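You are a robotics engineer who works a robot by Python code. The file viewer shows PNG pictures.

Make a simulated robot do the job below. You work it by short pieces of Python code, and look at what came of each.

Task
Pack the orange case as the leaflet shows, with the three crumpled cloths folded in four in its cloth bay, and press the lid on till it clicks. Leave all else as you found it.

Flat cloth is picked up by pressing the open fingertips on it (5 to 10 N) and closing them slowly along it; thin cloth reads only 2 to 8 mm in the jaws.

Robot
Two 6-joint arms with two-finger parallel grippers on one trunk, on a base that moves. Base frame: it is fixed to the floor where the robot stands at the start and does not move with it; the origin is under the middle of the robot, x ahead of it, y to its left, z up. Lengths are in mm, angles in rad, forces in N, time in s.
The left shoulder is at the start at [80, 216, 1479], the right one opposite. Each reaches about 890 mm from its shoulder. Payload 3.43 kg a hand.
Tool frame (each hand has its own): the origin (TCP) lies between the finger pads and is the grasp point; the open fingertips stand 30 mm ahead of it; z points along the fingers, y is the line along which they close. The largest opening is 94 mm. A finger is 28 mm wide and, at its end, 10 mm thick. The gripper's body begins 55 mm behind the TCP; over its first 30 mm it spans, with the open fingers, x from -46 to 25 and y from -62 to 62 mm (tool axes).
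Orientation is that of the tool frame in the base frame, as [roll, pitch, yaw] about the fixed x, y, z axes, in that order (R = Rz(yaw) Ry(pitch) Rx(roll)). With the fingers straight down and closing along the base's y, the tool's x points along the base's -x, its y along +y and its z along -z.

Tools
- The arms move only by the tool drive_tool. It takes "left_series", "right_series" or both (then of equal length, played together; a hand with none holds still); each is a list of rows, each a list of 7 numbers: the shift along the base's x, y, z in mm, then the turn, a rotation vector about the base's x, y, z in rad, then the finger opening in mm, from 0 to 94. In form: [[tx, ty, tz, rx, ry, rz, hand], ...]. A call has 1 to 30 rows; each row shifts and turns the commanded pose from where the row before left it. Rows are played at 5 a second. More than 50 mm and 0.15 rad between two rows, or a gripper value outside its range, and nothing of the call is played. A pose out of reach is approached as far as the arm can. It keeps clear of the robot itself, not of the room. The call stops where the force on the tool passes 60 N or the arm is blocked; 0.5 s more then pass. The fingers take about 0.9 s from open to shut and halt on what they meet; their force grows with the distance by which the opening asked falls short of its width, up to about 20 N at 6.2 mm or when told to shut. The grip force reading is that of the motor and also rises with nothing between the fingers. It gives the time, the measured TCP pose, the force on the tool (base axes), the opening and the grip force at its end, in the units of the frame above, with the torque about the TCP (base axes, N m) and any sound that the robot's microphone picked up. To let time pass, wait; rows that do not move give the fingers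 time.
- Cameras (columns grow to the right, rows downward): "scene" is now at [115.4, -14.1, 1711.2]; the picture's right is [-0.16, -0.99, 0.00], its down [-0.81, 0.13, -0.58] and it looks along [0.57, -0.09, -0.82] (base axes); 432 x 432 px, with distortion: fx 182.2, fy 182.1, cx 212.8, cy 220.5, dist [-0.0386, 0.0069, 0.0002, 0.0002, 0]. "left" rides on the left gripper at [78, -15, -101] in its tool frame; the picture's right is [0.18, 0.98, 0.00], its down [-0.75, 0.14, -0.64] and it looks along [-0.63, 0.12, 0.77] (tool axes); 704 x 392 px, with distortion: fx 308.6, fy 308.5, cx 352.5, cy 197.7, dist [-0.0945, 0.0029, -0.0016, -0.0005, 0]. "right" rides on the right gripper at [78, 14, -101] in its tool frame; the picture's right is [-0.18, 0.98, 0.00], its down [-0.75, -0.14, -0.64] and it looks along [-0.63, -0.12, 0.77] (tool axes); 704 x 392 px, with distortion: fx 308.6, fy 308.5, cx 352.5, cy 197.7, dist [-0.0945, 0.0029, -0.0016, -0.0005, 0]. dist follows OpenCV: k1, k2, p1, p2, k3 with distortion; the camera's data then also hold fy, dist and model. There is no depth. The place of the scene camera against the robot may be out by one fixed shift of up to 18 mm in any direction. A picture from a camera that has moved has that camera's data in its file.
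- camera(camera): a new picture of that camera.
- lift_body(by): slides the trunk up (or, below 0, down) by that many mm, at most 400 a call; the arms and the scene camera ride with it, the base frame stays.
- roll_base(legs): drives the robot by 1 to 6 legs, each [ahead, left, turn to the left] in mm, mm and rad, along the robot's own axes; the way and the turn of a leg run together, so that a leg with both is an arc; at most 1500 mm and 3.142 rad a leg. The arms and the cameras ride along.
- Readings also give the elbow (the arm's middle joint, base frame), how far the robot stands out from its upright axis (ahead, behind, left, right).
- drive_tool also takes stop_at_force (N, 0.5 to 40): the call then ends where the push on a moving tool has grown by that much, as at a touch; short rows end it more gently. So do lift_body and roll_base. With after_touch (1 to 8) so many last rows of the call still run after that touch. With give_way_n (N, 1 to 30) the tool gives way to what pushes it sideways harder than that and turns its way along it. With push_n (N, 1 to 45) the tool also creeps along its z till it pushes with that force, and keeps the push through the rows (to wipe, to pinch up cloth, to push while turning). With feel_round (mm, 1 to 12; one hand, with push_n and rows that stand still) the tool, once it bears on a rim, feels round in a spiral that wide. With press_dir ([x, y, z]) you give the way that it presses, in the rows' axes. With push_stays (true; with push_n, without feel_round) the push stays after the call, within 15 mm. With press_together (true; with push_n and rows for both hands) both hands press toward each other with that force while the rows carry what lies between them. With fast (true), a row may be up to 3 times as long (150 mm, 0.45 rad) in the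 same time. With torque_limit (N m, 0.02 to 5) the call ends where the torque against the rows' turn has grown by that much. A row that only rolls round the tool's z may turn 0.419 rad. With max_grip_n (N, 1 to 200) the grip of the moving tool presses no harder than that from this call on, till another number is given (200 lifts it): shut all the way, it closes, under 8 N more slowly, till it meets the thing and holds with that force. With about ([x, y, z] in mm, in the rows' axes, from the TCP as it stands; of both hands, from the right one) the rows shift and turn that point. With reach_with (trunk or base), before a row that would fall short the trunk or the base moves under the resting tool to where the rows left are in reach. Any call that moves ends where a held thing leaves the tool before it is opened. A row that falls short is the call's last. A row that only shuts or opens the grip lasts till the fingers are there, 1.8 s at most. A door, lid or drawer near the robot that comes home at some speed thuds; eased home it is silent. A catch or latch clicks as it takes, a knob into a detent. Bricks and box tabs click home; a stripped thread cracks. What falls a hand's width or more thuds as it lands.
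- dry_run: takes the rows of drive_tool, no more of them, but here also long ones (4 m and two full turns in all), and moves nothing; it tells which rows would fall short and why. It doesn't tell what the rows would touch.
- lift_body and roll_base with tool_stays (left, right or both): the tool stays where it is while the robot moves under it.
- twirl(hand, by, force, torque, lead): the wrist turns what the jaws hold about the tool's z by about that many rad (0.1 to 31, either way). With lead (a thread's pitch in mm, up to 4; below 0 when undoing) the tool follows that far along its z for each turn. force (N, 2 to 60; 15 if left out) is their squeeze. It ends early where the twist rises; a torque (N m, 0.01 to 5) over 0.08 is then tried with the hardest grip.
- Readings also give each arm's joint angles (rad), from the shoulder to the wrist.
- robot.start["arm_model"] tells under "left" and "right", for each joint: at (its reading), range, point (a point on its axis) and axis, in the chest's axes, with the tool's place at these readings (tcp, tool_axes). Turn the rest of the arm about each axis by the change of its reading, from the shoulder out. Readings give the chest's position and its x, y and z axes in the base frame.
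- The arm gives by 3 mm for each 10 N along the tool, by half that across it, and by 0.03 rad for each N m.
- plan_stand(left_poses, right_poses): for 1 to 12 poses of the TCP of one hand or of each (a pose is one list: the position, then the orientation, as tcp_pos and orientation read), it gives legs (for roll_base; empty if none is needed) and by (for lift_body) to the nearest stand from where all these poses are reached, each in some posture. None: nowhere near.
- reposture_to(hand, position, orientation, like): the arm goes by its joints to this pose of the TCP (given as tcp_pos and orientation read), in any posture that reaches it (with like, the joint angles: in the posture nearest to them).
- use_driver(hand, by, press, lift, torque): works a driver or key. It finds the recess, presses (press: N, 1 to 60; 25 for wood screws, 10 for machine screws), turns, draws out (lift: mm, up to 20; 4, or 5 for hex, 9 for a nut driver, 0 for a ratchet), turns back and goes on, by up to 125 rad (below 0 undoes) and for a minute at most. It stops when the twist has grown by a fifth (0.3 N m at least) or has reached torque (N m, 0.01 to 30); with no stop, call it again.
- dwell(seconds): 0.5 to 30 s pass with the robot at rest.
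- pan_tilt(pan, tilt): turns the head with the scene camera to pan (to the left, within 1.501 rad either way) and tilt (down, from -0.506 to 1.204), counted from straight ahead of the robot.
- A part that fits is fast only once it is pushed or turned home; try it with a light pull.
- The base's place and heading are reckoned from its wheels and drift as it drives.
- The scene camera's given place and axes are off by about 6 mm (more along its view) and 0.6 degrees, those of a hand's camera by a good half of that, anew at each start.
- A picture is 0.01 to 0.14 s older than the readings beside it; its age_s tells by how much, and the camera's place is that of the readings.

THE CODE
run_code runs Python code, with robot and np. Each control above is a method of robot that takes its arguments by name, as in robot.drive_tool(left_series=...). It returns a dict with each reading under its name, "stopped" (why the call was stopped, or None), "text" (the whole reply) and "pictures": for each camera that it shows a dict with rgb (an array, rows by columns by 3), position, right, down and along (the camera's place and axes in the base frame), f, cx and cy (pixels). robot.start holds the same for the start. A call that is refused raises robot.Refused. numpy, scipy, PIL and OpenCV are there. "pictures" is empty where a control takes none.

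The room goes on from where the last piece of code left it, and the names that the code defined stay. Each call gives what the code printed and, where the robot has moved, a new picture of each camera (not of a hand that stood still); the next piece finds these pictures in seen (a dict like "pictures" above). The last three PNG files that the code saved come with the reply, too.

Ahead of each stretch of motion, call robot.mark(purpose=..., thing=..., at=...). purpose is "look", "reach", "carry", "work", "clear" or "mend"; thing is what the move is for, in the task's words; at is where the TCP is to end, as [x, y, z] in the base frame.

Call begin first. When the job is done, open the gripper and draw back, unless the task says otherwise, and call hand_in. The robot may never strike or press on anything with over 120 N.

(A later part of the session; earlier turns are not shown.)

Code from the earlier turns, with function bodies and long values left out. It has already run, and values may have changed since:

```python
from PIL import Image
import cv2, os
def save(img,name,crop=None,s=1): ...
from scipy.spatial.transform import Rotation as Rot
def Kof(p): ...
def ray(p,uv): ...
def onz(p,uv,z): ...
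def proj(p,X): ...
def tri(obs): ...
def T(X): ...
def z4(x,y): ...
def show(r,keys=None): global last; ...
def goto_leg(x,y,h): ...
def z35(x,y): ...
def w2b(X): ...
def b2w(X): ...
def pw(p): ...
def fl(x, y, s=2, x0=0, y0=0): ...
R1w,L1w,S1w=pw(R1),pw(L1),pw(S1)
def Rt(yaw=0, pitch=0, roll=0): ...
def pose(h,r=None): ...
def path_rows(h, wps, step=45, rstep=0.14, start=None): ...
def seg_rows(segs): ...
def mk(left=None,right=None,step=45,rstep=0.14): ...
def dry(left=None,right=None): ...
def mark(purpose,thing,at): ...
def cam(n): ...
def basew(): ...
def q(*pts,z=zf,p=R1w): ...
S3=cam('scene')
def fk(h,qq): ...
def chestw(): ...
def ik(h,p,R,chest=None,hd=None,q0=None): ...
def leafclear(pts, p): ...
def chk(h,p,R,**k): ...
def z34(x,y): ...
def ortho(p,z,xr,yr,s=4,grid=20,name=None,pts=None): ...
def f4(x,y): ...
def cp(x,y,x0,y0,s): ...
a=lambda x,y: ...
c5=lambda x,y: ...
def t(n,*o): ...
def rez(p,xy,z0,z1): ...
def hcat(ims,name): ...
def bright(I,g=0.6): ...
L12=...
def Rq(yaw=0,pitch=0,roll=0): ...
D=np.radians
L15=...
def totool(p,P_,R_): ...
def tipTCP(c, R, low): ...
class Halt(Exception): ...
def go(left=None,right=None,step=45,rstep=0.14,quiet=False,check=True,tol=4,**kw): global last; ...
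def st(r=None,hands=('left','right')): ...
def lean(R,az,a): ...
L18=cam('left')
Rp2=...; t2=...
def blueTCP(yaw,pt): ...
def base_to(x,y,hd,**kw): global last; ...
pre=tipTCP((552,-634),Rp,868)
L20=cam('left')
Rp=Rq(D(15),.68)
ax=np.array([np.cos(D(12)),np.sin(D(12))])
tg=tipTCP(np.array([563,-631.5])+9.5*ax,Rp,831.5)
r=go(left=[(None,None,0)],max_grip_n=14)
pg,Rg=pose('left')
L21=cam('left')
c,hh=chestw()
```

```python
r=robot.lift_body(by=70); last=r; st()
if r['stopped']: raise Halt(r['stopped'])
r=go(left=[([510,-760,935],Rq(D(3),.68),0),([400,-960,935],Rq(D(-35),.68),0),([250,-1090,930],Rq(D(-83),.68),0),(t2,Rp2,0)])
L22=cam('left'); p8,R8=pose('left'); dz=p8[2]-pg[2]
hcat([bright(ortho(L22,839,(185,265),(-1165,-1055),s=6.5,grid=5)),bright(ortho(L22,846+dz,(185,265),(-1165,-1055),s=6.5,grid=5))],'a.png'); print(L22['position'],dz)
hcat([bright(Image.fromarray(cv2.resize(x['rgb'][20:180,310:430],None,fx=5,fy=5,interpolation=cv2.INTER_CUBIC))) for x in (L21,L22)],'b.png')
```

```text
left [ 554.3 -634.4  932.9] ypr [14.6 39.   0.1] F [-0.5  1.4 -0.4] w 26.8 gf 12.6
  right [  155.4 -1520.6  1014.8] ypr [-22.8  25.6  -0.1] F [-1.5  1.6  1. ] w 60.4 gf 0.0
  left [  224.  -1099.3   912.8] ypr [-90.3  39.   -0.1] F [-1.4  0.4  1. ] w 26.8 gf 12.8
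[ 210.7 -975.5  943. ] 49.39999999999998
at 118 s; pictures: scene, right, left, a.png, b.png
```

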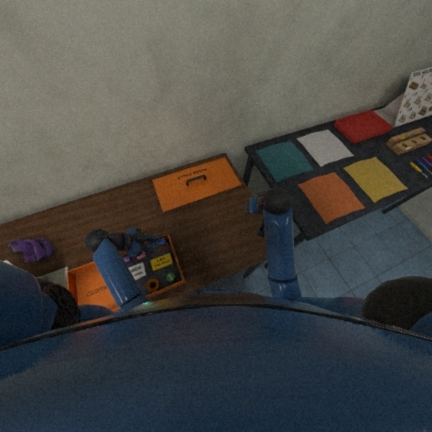

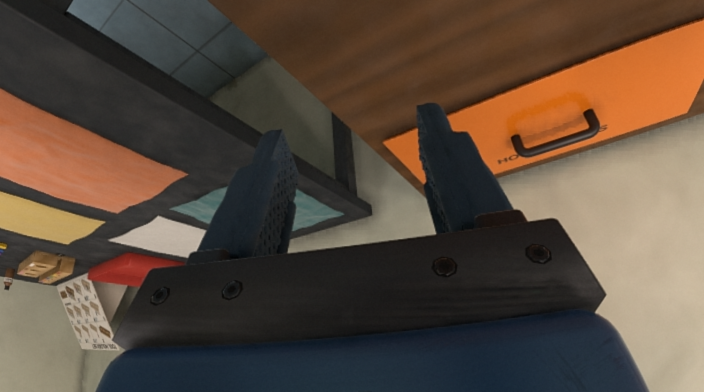

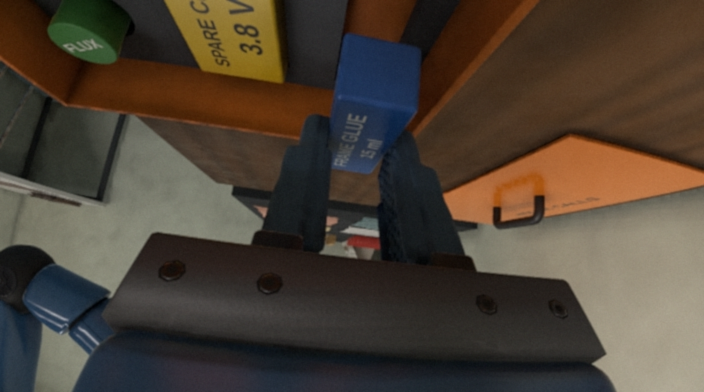

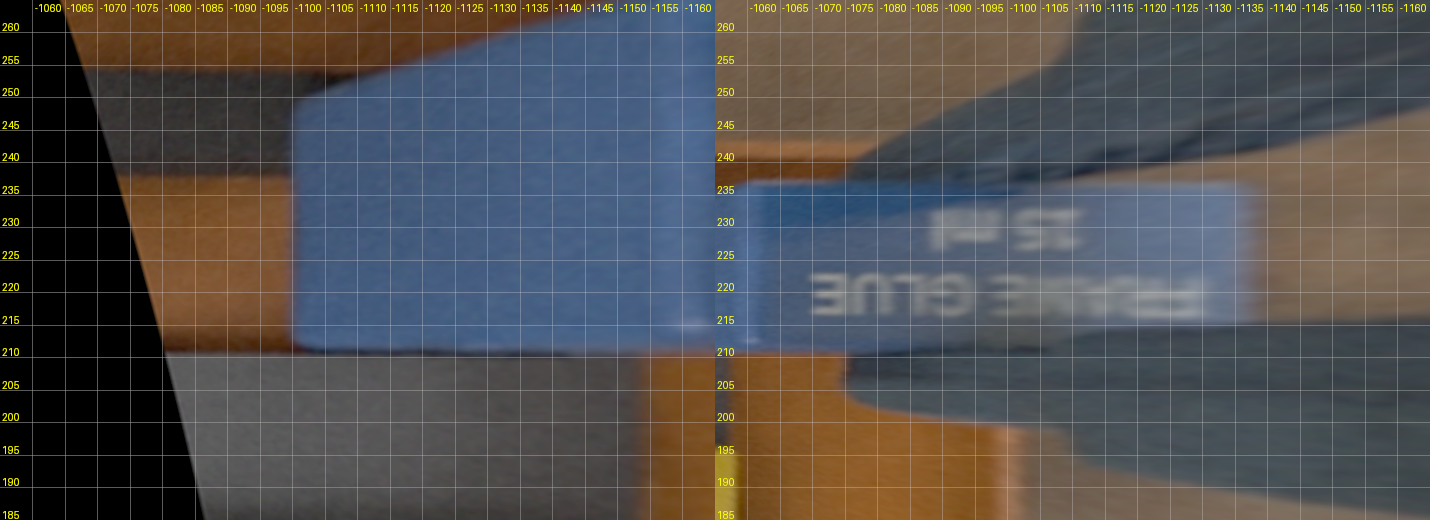

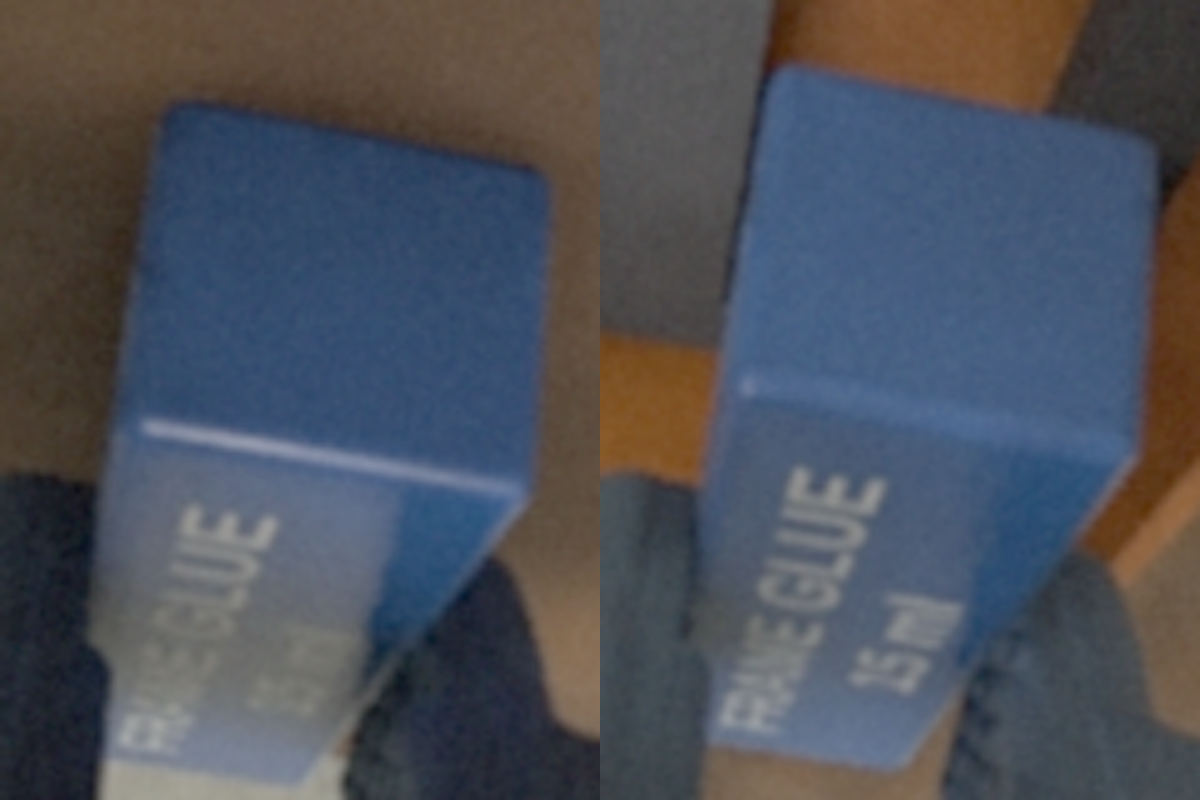

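```python
r=go(left=[(p8+[.4,-4,-14],None,0),(p8+[.4,-4,-26.5],None,0,2)])
L23=cam('left')
hcat([bright(ortho(L23,838,(200,255),(-1095,-1045),s=13,grid=5)),bright(Image.fromarray(cv2.resize(L23['rgb'][5:125,310:430],None,fx=6,fy=6,interpolation=cv2.INTER_CUBIC)))],'a.png'); print(L23['position'])
```

```text
left [  225.1 -1103.5   886.1] ypr [-90.3  39.    0. ] F [-1.8  0.2  1.1] w 26.8 gf 12.0
[ 212.  -979.6  916.2]
at 119 s; pictures: scene, left, a.png
```

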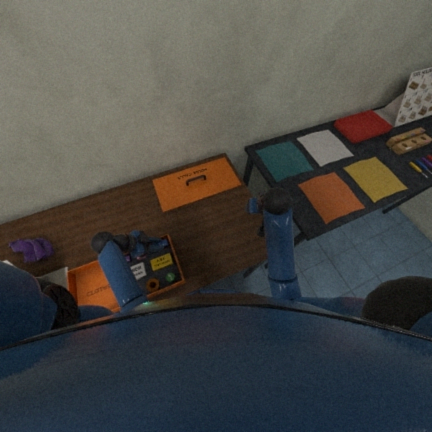

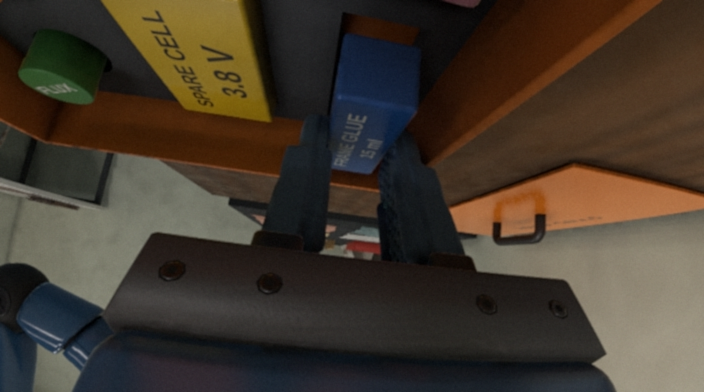

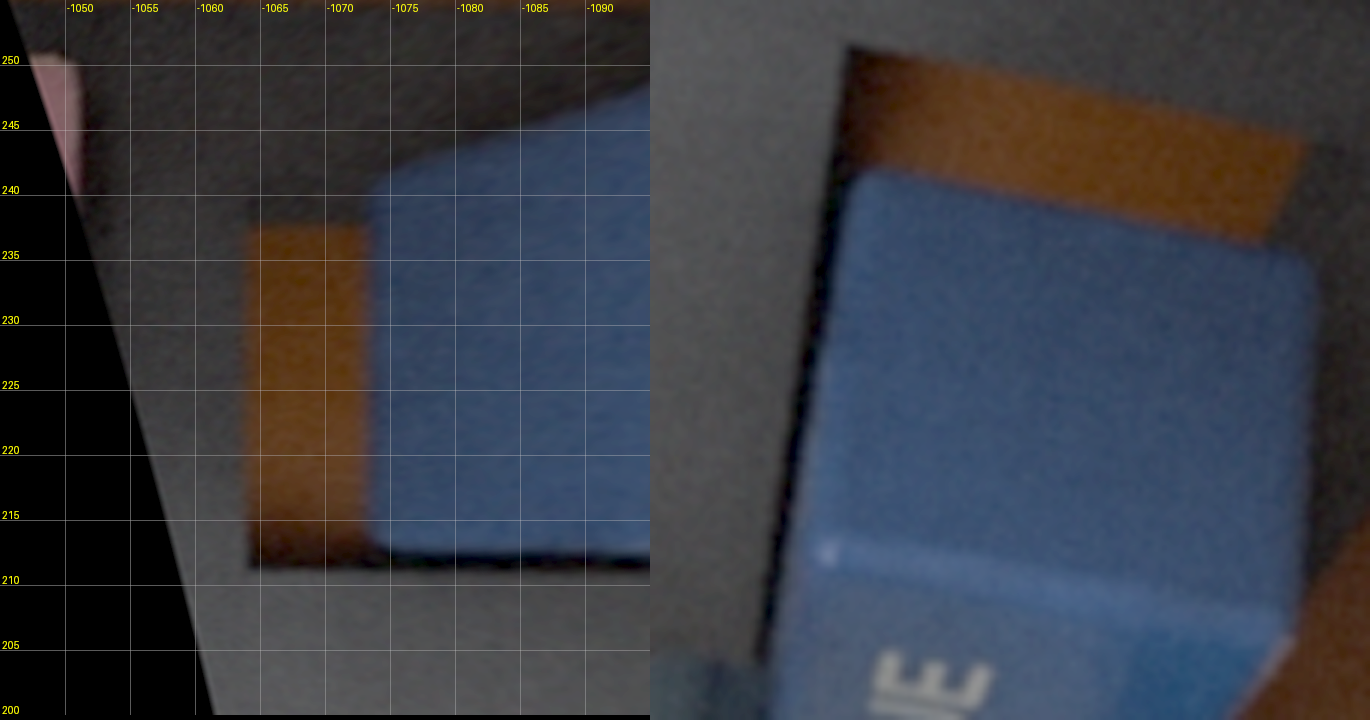

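```python
p,_=pose('left')
r=go(left=[(p+[-.3,1.3,-2],None,0,1),(p+[-.3,1.3,-12],None,0,4)],stop_at_force=5)
L24=cam('left')
hcat([bright(Image.fromarray(cv2.resize(x['rgb'][20:180,310:430],None,fx=5,fy=5,interpolation=cv2.INTER_CUBIC))) for x in (L23,L24)],'b.png')
```

```text
left [  224.8 -1102.    874.3] ypr [-90.3  39.    0. ] F [-1.8  0.8  1.5] w 26.8 gf 12.2
at 120 s; pictures: scene, left, b.png
```

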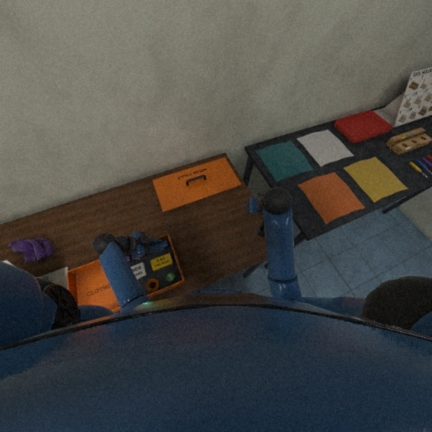

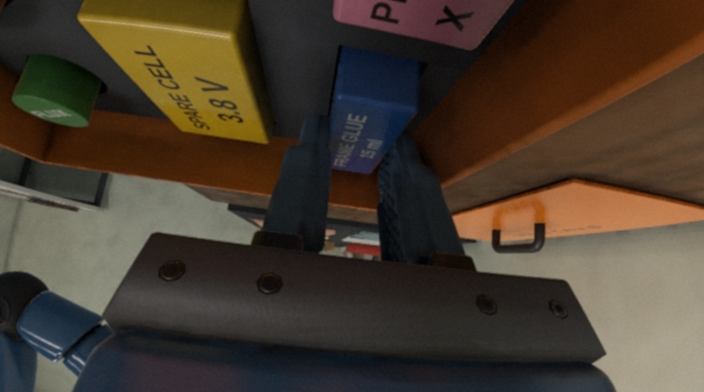

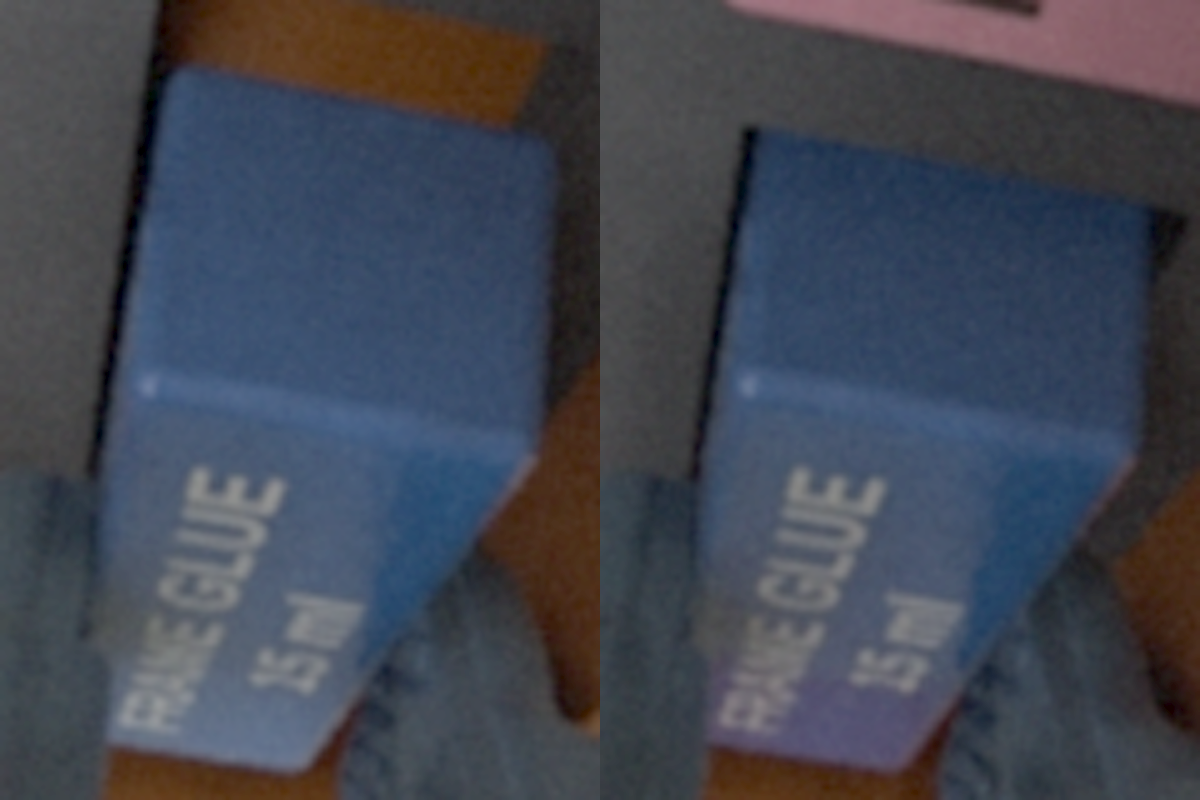

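```python
p,_=pose('left')
mark('clear','the blue part',p+[0,15,55])
r=go(left=[(p+[-.6,0,-1],None,31,3),(p+[-1.6,3,25],None,31),(p+[-2,15,55],None,31)])
L25=cam('left')
hcat([bright(ortho(L15,835,(340,600),(-700,-440),s=3,grid=20)),bright(ortho(L12,835,(340,600),(-700,-440),s=3,grid=20))],'a.png')
hcat([bright(Image.fromarray(cv2.resize(L15['rgb'][::-1,::-1][80:310,20:210],None,fx=4,fy=4,interpolation=cv2.INTER_CUBIC))),bright(Image.fromarray(cv2.resize(L18['rgb'][::-1,::-1][140:270,90:230],None,fx=5,fy=5,interpolation=cv2.INTER_CUBIC)))],'b.png')
```

```text
left [  221.9 -1086.7   929.7] ypr [-90.3  38.9   0. ] F [-1.4 -0.4  0.5] w 30.8 gf 0.1
at 122 s; pictures: scene, left, a.png, b.png
```

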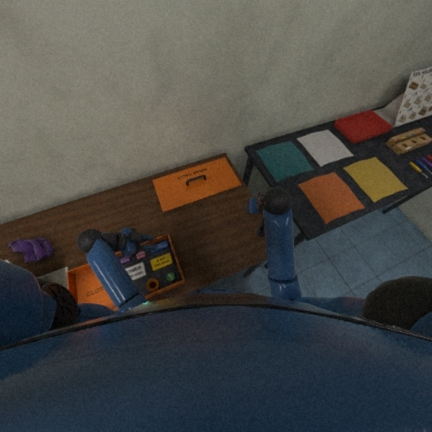

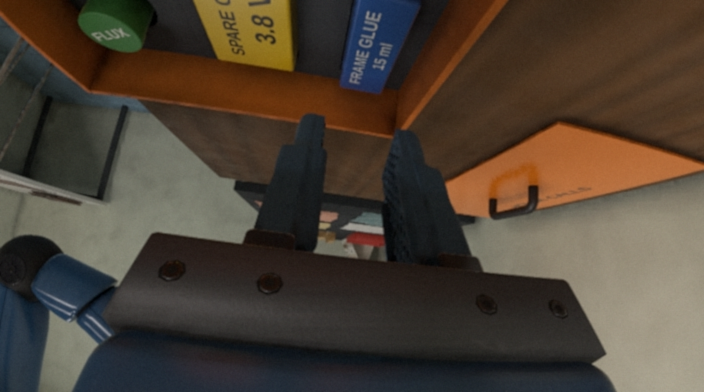

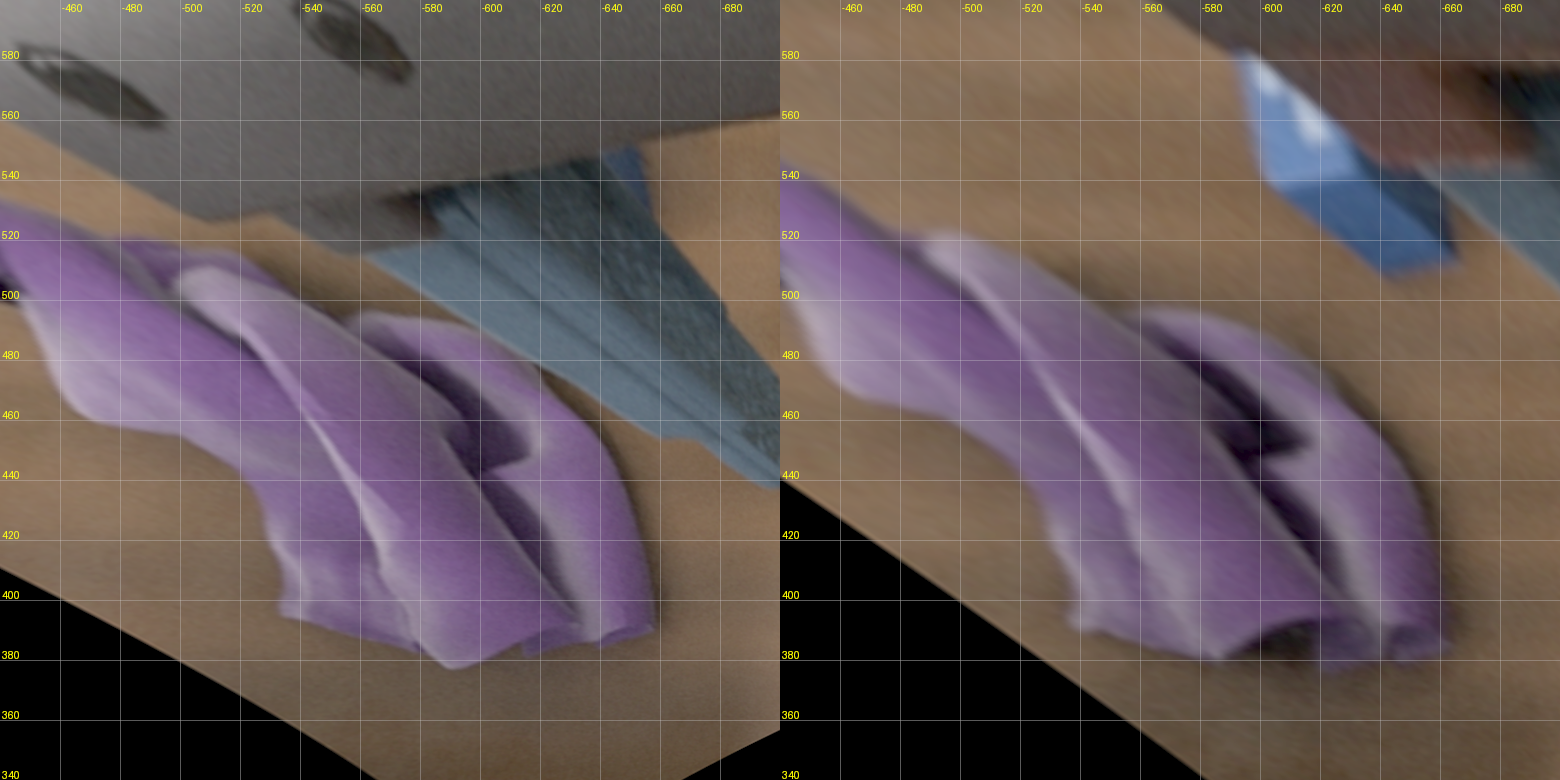

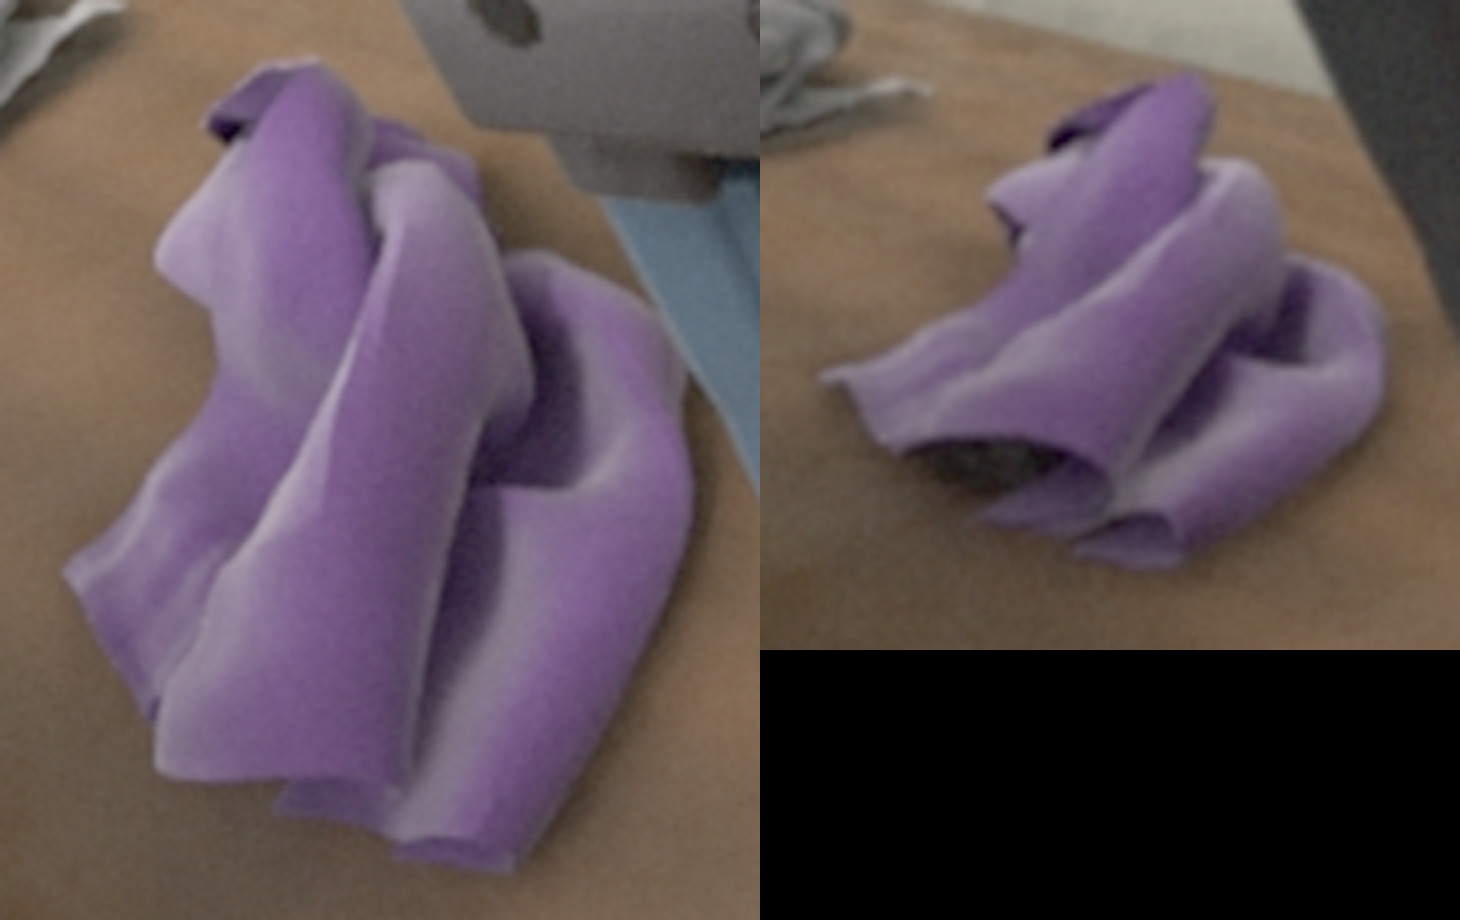

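```python
def flc(x,y,s,x0,y0): return fl(x,y,s,x0,y0)
A_=t('corner',(L15,flc(64,574,4,20,80)),(L18,flc(822-760,376,5,90,140)),(L12,(691.5,196)))
t('corner2',(L15,flc(391,852,4,20,80)),(L18,flc(1073-760,550,5,90,140)))
t('arch',(L15,flc(160,770,4,20,80)),(L18,flc(985-760,440,5,90,140)))
for yaw in (40,55,70):
    for pt in (.5,.7,.85):
        R=Rq(D(yaw),pt); print(yaw,pt,end=' '); chk('left',tipTCP((402,-536),R,825),R)
```

```text
corner [ 396.6 -519.8  823.8] [1.3 0.9 0.4]
corner2 [ 385.9 -626.7  820.8] [0.9 0.9]
arch [ 379.1 -608.8  844.3] [5.1 5.1]
40 0.5 left [ 391.  -545.2  858. ] err 0.0 [1.27, 0.63, 0.0, 0.77, 0.1, -0.91, -0.21] elbow [ 116.5 -841.7 1128.2] leaf 0
40 0.7 left [ 387.2 -548.4  857. ] err 0.0 [1.28, 0.49, 0.0, 0.93, 0.17, -0.74, -0.26] elbow [  88.5 -870.6 1096.9] leaf 1
40 0.85 left [ 384.7 -550.5  855.3] err 0.0 [1.29, 0.42, 0.0, 0.97, 0.26, -0.57, -0.35] elbow [  73.1 -886.5 1083.2] leaf 3
55 0.5 left [ 393.8 -547.8  858. ] err 0.0 [1.21, 0.63, 0.0, 0.77, -0.09, -0.91, 0.19] elbow [ 126.  -850.7 1127.9] leaf 5
55 0.7 left [ 390.9 -551.8  857. ] err 0.0 [1.2, 0.49, 0.0, 0.94, -0.15, -0.74, 0.24] elbow [  99.9 -881.4 1096.6] leaf 20
55 0.85 left [ 389.1 -554.5  855.3] err 0.0 [1.19, 0.42, 0.0, 0.98, -0.24, -0.56, 0.31] elbow [  85.5 -898.3 1082.9] leaf 33
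70 0.5 left [ 397.1 -549.5  858. ] err 0.0 [1.16, 0.68, 0.0, 0.69, -0.27, -0.93, 0.58] elbow [ 143.8 -850.7 1139.7] leaf 22
70 0.7 left [ 395.4 -554.2  857. ] err 0.0 [1.13, 0.54, 0.0, 0.84, -0.44, -0.8, 0.71] elbow [ 122.  -881.4 1108. ] leaf 46
70 0.85 left [ 394.3 -557.2  855.3] err 0.0 [1.11, 0.48, 0.0, 0.87, -0.64, -0.68, 0.88] elbow [ 111.1 -897.4 1094.8] leaf 63
at 122 s; pictures: none, as the robot has not moved
```

```python
c,hh=chestw()
for cz in (1399,1330,1280):
  for yaw in (70,90,110):
    for pt in (.5,.65,.8):
        R=Rq(D(yaw),pt); p=tipTCP((402,-526),R,825); e,qq,pts=ik('left',p,R,chest=[c[0],c[1],cz],hd=hh)
        print(cz,yaw,pt,'err %.0f leaf %.0f'%(e,leafclear(pts,p)),np.round(qq,2).tolist(),pts[3])
S6=cam('scene'); save(S6['rgb'],'a.png',(0,210,100,300),10)
```

```text
1399 70 0.5 err 0 leaf 14 [1.17, 0.72, 0.0, 0.61, -0.27, -0.89, 0.57] [ 149.4 -840.7 1151. ]
1399 70 0.65 err 0 leaf 33 [1.15, 0.6, 0.0, 0.76, -0.39, -0.81, 0.66] [ 131.2 -866.2 1121.6]
1399 70 0.8 err 0 leaf 51 [1.13, 0.53, 0.0, 0.82, -0.56, -0.69, 0.81] [ 118.7 -884.7 1104.5]
1399 90 0.5 err 95 leaf 0 [1.3, 0.96, 0.0, 0.05, -2.84, 0.54, -2.8] [ 157.1 -778.2 1222. ]
1399 90 0.65 err 107 leaf 2 [1.29, 0.92, 0.0, 0.05, -2.84, 0.35, -2.86] [ 155.1 -786.9 1208.3]
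1399 90 0.8 err 115 leaf 3 [1.27, 0.86, 0.0, 0.05, -2.84, 0.09, -2.94] [ 151.5 -799.8 1189.7]
1399 110 0.5 err 123 leaf 2 [1.3, 0.98, 0.0, 0.05, -2.84, 0.62, -2.45] [ 157.8 -775.1 1227.3]
1399 110 0.65 err 142 leaf 2 [1.29, 0.94, 0.0, 0.05, -2.84, 0.47, -2.53] [ 156.  -781.4 1216.4]
1399 110 0.8 err 160 leaf 18 [1.22, 0.78, 0.0, 0.05, -2.46, -0.21, -2.98] [ 151.3 -820.9 1168.8]
1330 70 0.5 err 0 leaf 27 [1.17, 0.64, 0.0, 0.97, -0.23, -1.16, 0.49] [ 135.3 -854.4 1062.4]
1330 70 0.65 err 0 leaf 44 [1.15, 0.55, 0.0, 1.08, -0.32, -1.05, 0.55] [ 119.7 -877.  1039.9]
1330 70 0.8 err 0 leaf 60 [1.13, 0.47, 0.0, 1.14, -0.44, -0.92, 0.64] [ 106.  -896.  1023.9]
1330 90 0.5 err 107 leaf 3 [1.31, 1.07, 0.0, 0.05, -2.84, 0.75, -2.76] [ 165.1 -761.5 1190.3]
1330 90 0.65 err 124 leaf 2 [1.3, 1.04, 0.0, 0.05, -2.84, 0.58, -2.83] [ 164.3 -767.8 1177.8]
1330 90 0.8 err 137 leaf 3 [1.28, 0.97, 0.0, 0.05, -2.84, 0.29, -2.92] [ 162. -780. 1156.]
1330 110 0.5 err 131 leaf 1 [1.31, 1.09, 0.0, 0.05, -2.84, 0.83, -2.4] [ 166.  -759.6 1195.2]
1330 110 0.65 err 153 leaf 2 [1.31, 1.06, 0.0, 0.05, -2.84, 0.7, -2.48] [ 165.1 -763.9 1185.9]
1330 110 0.8 err 181 leaf 21 [1.23, 0.85, 0.0, 0.05, -2.49, -0.19, -2.98] [ 159.4 -809.  1118.4]
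1280 70 0.5 err 0 leaf 36 [1.17, 0.64, 0.0, 1.12, -0.22, -1.31, 0.46] [ 135.3 -854.4 1012.5]
1280 70 0.65 err 0 leaf 51 [1.15, 0.55, 0.0, 1.23, -0.3, -1.2, 0.5] [ 120.3 -876.4  990.6]
1280 70 0.8 err 0 leaf 66 [1.13, 0.47, 0.0, 1.29, -0.4, -1.06, 0.56] [ 105.9 -896.   973.9]
1280 90 0.5 err 117 leaf 1 [1.32, 1.16, 0.0, 0.05, -2.84, 0.91, -2.73] [ 169.7 -751.4 1169.7]
1280 90 0.65 err 136 leaf 3 [1.31, 1.13, 0.0, 0.05, -2.84, 0.76, -2.8] [ 169.5 -755.6 1159.6]
1280 90 0.8 err 153 leaf 1 [1.3, 1.08, 0.0, 0.05, -2.84, 0.54, -2.88] [ 168.7 -763.3 1142.3]
1280 110 0.5 err 137 leaf 3 [1.32, 1.17, 0.0, 0.05, -2.84, 0.98, -2.37] [ 170.7 -750.5 1173.9]
1280 110 0.65 err 161 leaf 1 [1.31, 1.15, 0.0, 0.05, -2.84, 0.87, -2.43] [ 170.4 -753.3 1166.5]
1280 110 0.8 err 184 leaf 0 [1.31, 1.12, 0.0, 0.05, -2.84, 0.71, -2.53] [ 169.3 -757.7 1154.6]
at 122 s; pictures: a.png
```

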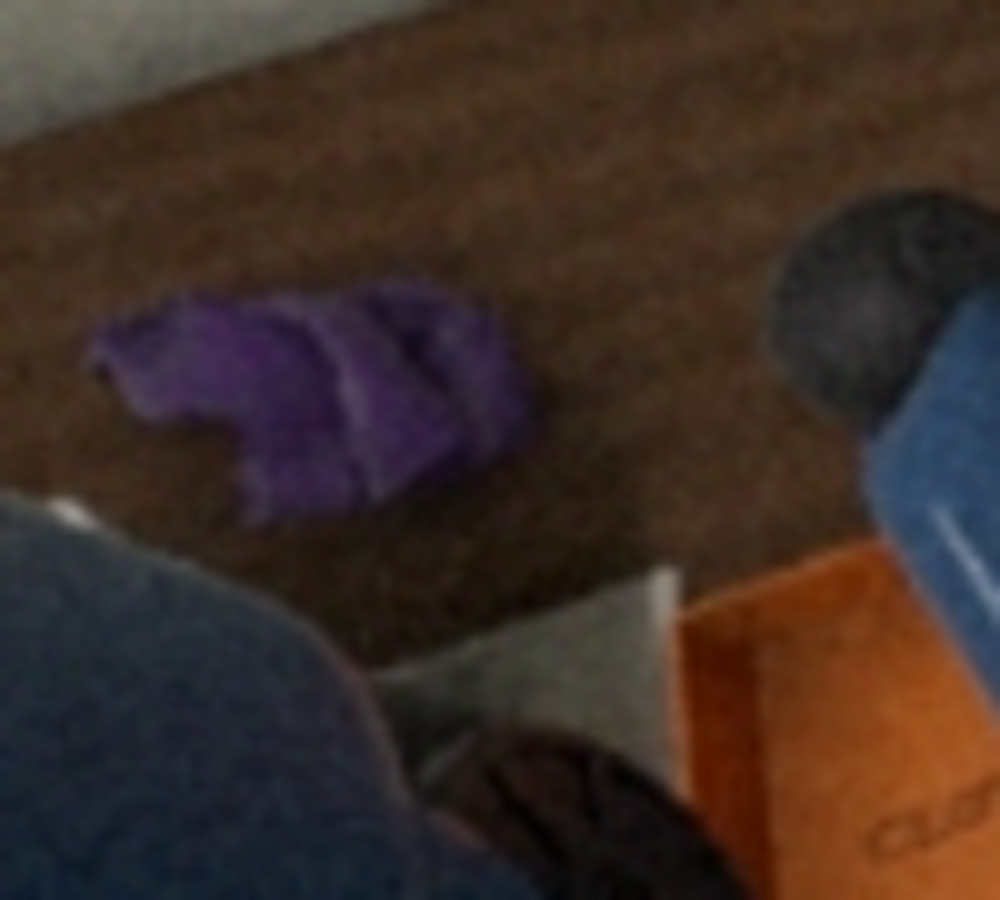

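```python
_ik=ik
def ik(h,p,R,chest=None,hd=None,q0=None):
    c,hh=chestw()
    if chest is not None: c=np.array(chest,float); hh=0
    if hd is not None: hh=hd
    sg=1 if h=='left' else -1
    Rc=Rot.from_euler('z',hh).as_matrix(); w=Rc.T@(np.array(p,float)-205*R[:,2]-c)-[80,216*sg,0]
    az=np.arctan2(w[1],w[0]); xx=Rc.T@R[:,1]; yaw=np.arctan2(-xx[0],xx[1])
    if q0 is None:
        j7=(sg*(yaw-az)+np.pi)%(2*np.pi)-np.pi
        q0=[sg*az,.3,0,1.5,0,-1.4,j7]
    return _ik(h,p,R,chest=c,hd=hh,q0=q0)
def pathchk(h,wps,**k):
    p,R=pose(h); q=np.array(last[h+'_joint angles']); out=[]
    for d,rv,g,g2,n in path_rows(h,wps):
        lc=1e9;me=0;ez=1e9
        for i in range(n):
            p=p+d/n; R=Rot.from_rotvec(rv/n).as_matrix()@R; e,q,pts=ik(h,p,R,q0=q,**k); lc=min(lc,leafclear(pts,p)); me=max(me,e); ez=min(ez,pts[3][2])
        print(h,p,'maxerr %.1f leaf %.0f elbowz %.0f'%(me,lc,ez),np.round(q,2).tolist())
for yaw in (45,60,75):
    for pt in (.45,.6): 
        R=Rq(D(yaw),pt); print(yaw,pt,end=' '); chk('left',tipTCP((398,-645),R,825),R)
wp=[([300,-1010,950],Rq(D(-40),.6),50),([380,-830,950],Rq(D(35),.55),50),([372,-690,925],Rq(D(62),.55),50)]
pathchk('left',wp)
```

```text
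45 0.45 left [ 388.8 -654.2  858.1] err 0.0 [1.1, 0.36, 0.0, 1.23, -0.04, -1.14, 0.09] elbow [  82.4 -922.4 1072.9] leaf 56
45 0.6 left [ 386.  -657.   857.7] err 0.0 [1.1, 0.27, 0.0, 1.32, -0.06, -0.99, 0.11] elbow [  59.8 -942.4 1059.6] leaf 64
60 0.45 left [ 391.5 -656.3  858.1] err 0.0 [1.05, 0.38, 0.0, 1.2, -0.19, -1.17, 0.44] elbow [  93.2 -925.1 1076.4] leaf 77
60 0.6 left [ 389.5 -659.7  857.7] err 0.0 [1.02, 0.3, 0.0, 1.28, -0.28, -1.03, 0.5] elbow [  73.3 -944.7 1063.4] leaf 93
75 0.45 left [ 394.6 -657.6  858.1] err 0.0 [1.0, 0.43, 0.0, 1.13, -0.31, -1.22, 0.77] elbow [ 110.1 -922.9 1084.7] leaf 94
75 0.6 left [ 393.6 -661.4  857.7] err 0.0 [0.96, 0.36, 0.0, 1.18, -0.44, -1.12, 0.86] elbow [  95.5 -941.1 1072.7] leaf 116
left [  300. -1010.   950.] maxerr 0.0 leaf 226 elbowz 1037 [0.75, -0.21, 0.0, 2.16, 0.51, -1.61, -0.94]
left [ 380. -830.  950.] maxerr 0.0 leaf 170 elbowz 1035 [0.79, 0.04, 0.0, 1.92, -0.12, -1.42, 0.21]
left [ 372. -690.  925.] maxerr 0.0 leaf 88 elbowz 1041 [0.99, 0.23, 0.0, 1.59, -0.26, -1.34, 0.49]
at 122 s; pictures: none, as the robot has not moved
```

```python
mark('reach','the purple cloth',[390,-658,857])
r=go(left=wp)
L26=cam('left')
bright(Image.fromarray(cv2.resize(L26['rgb'][::-1,::-1][150:392,170:530],None,fx=4,fy=4,interpolation=cv2.INTER_CUBIC))).save('a.png')
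bright(ortho(L26,830,(340,480),(-700,-560),s=6,grid=10)).save('b.png')
```

```text
left [ 373.  -691.2  924.9] ypr [62.3 31.5 -0.3] F [ 0.7  0.6 -0.1] w 49.8 gf 0.2
at 127 s; pictures: scene, left, a.png, b.png
```

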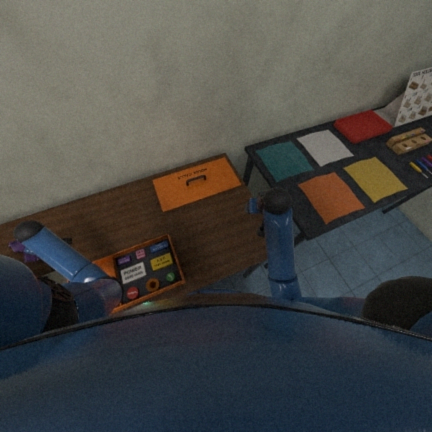

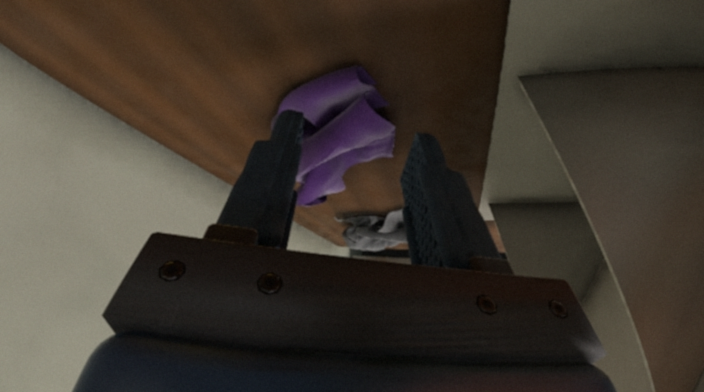

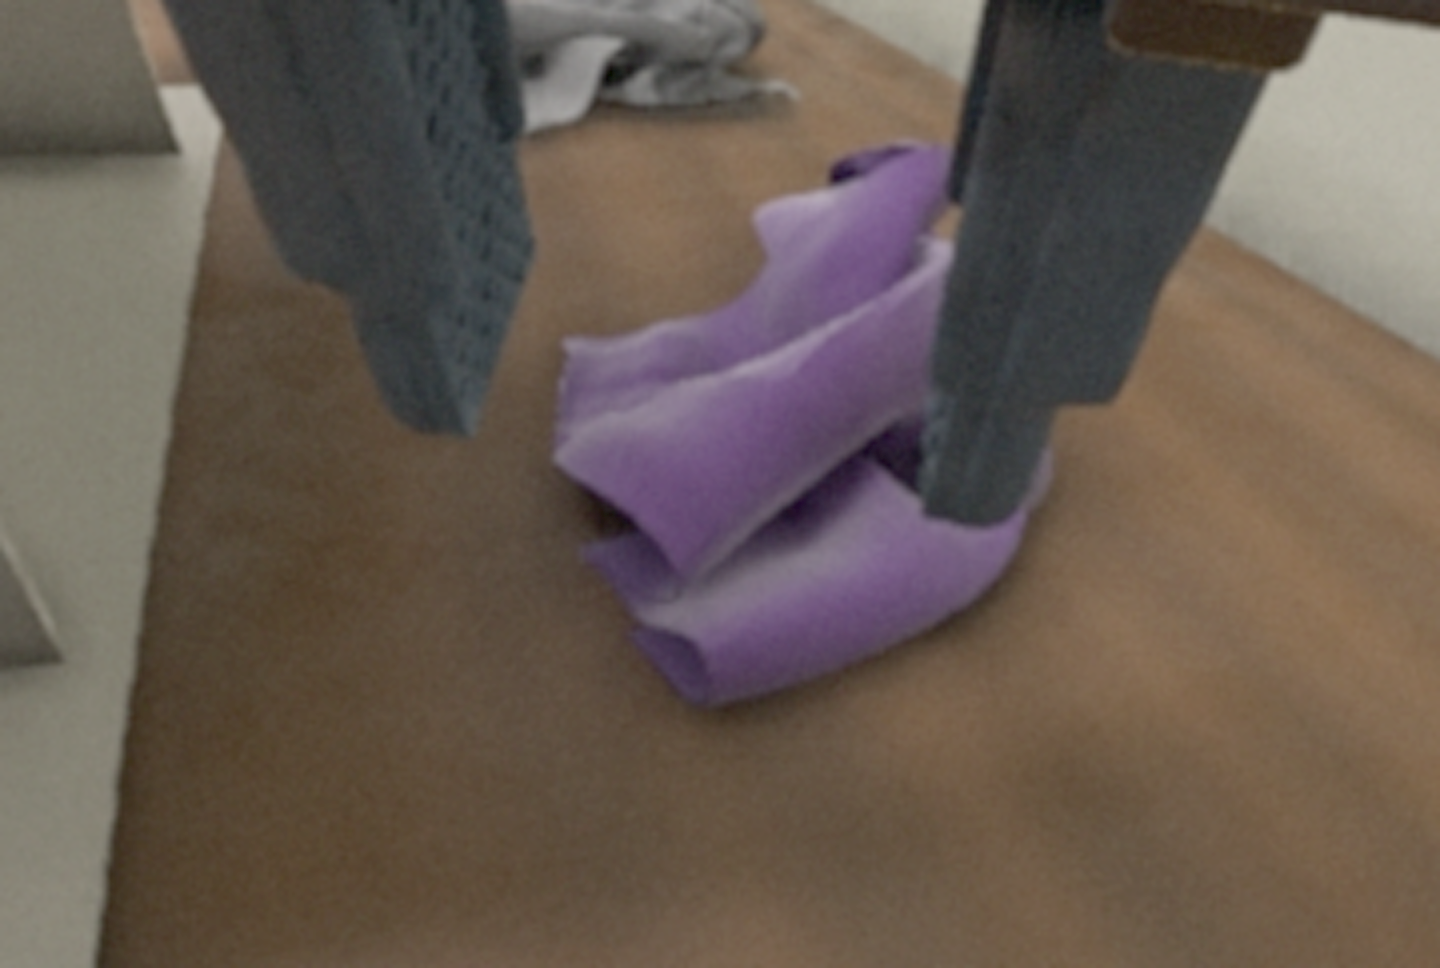

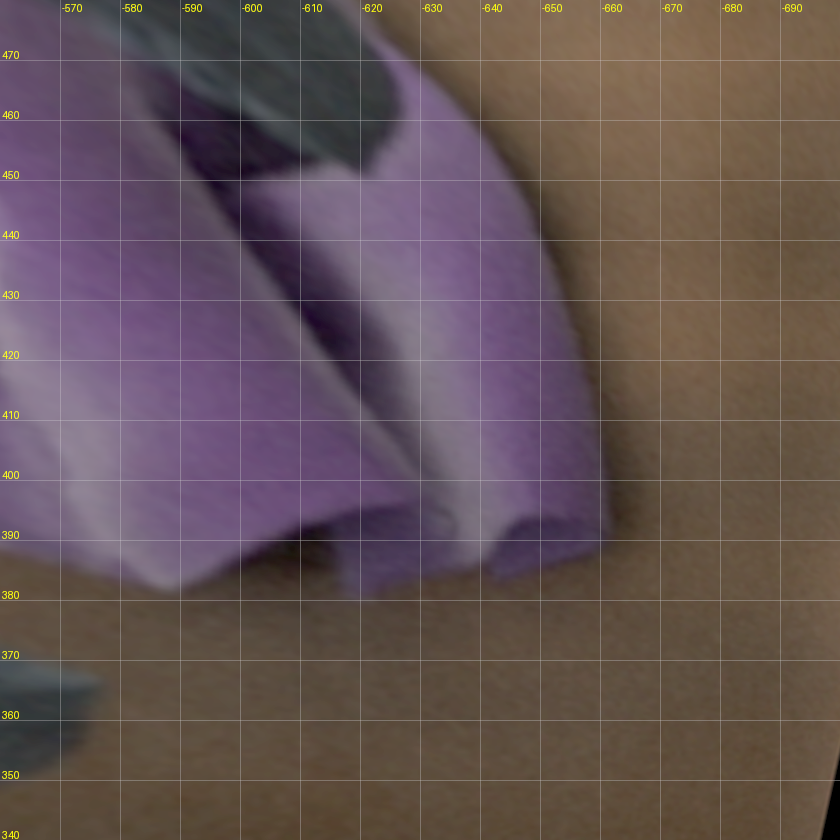

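```python
Rp=Rq(D(58),.5); cxy=np.array([393,-654])+12*np.array([np.cos(D(58)),np.sin(D(58))])
tg=tipTCP(cxy,Rp,821)
pathchk('left',[(tg+[0,0,30],Rp,46),(tg,Rp,46)])
r=go(left=[(tg+[0,0,30],Rp,46),(tg+[0,0,14],Rp,46)],quiet=True)
r=go(left=[(tg,Rp,46,4)],stop_at_force=5)
p,R=pose('left'); print('lowest corner z',p[2]+30*R[2,2]-14*abs(R[2,0]))
r=go(left=[(None,None,30,1),(None,None,15,1),(None,None,0,1)],max_grip_n=200)
L27=cam('left')
```

```text
left [ 391.7 -656.   884. ] maxerr 0.0 leaf 73 elbowz 1062 [1.05, 0.35, 0.0, 1.32, -0.19, -1.2, 0.39]
left [ 391.7 -656.   854. ] maxerr 0.0 leaf 80 elbowz 1072 [1.05, 0.35, 0.0, 1.22, -0.19, -1.1, 0.41]
  left [ 391.8 -656.   853.4] ypr [58.1 28.7  0. ] F [0.6 1.  0.2] w 45.8 gf 0.0
lowest corner z 820.3626809155671
  left [ 391.7 -656.   853.3] ypr [58.1 28.7  0.1] F [-0.4  0.6  0.4] w 2.2 gf 20.1
at 132 s; pictures: scene, left
```

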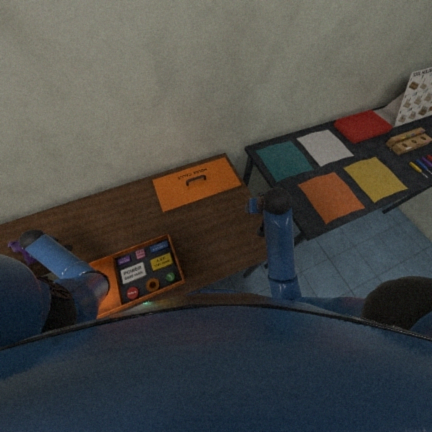

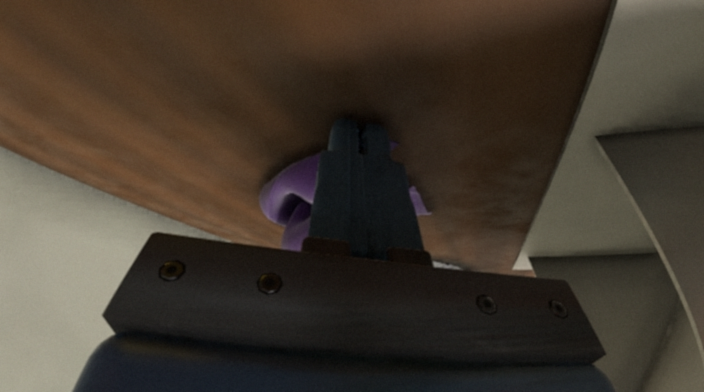

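```python
p,R=pose('left')
wp=[(p+[8,-15,50],None,0),([430,-780,1020],Rq(D(40),.7),0),([430,-930,1200],Rq(D(10),1.15),0)]
pathchk('left',wp)
mark('carry','the purple cloth',[430,-930,1200])
r=go(left=wp,step=35)
S7=cam('scene'); L28=cam('left'); save(S7['rgb'],'a.png',(0,120,216,320),5)
```

```text
left [ 399.7 -671.   903.3] maxerr 0.0 leaf 82 elbowz 1070 [1.01, 0.34, 0.0, 1.39, -0.2, -1.27, 0.42]
left [ 430. -780. 1020.] maxerr 0.0 leaf 100 elbowz 1052 [0.81, 0.2, 0.0, 1.88, -0.19, -1.41, 0.25]
left [ 430. -930. 1200.] maxerr 0.0 leaf 169 elbowz 1043 [0.62, 0.13, 0.0, 2.41, 0.04, -1.38, -0.03]
  left [ 429.3 -929.7 1200. ] ypr [ 9.5 66.   0.3] F [-0.1  1.9  0.5] w 2.2 gf 20.4
at 136 s; pictures: scene, left, a.png
```

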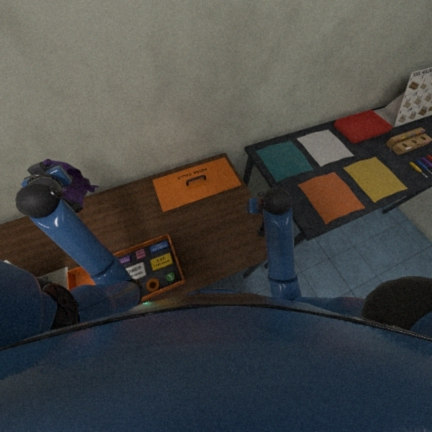

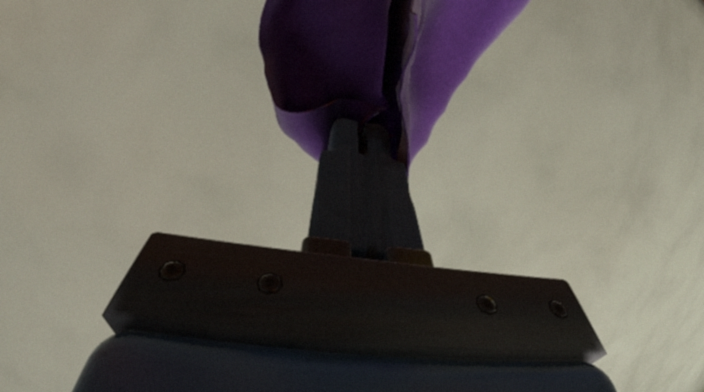

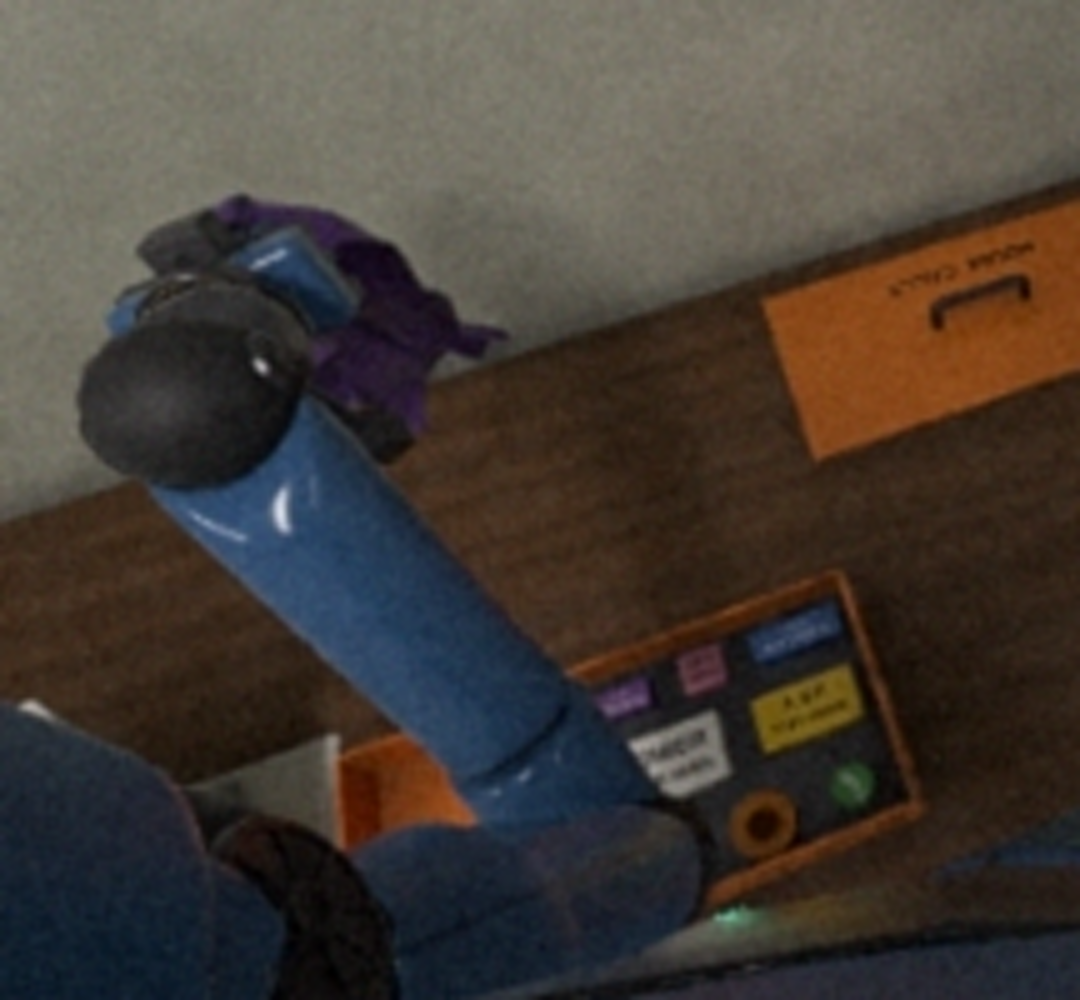

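```python
b1=np.array([-496.2,-684.6,0])
for z in (200,280): print(z,onz(S1w,[(167,385),(170,368),(185,355),(212,351),(240,354),(255,365),(260,385)],z)-b1)
print('table',onz(S3,[z34(1155,643),z34(149,261),z34(0,640)],820),onz(S7,[(226,153),(247,146),(311,240)],820))
print('leg foot',onz(S1w,(303,303),0),onz(S3,z34(930,660),0),onz(S7,(247,275),0))
save(S1w['rgb'],'a.png',(140,240,400,420),5)
```

```text
200 [[ 110.1  278.6  200. ]
 [ 195.   263.2  200. ]
 [ 257.1  164.   200. ]
 [ 261.6  -21.5  200. ]
 [ 224.4 -210.3  200. ]
 [ 153.5 -297.6  200. ]
 [  50.1 -304.1  200. ]]
280 [[ 110.8  263.3  280. ]
 [ 191.3  248.7  280. ]
 [ 250.1  154.7  280. ]
 [ 254.4  -21.1  280. ]
 [ 219.1 -199.9  280. ]
 [ 152.  -282.6  280. ]
 [  54.  -288.8  280. ]]
table [[    0.9 -1654.    820. ]
 [  676.2    16.    820. ]
 [    0.8   -57.2   820. ]] [[  664.8 -1648.    820. ]
 [  669.7 -1795.7   820. ]
 [   -5.5 -1779.8   820. ]]
leg foot [   53.4 -1566.3     0. ] [   52.2 -1596.5     0. ] [   48.4 -1622.2     0. ]
at 136 s; pictures: a.png
```

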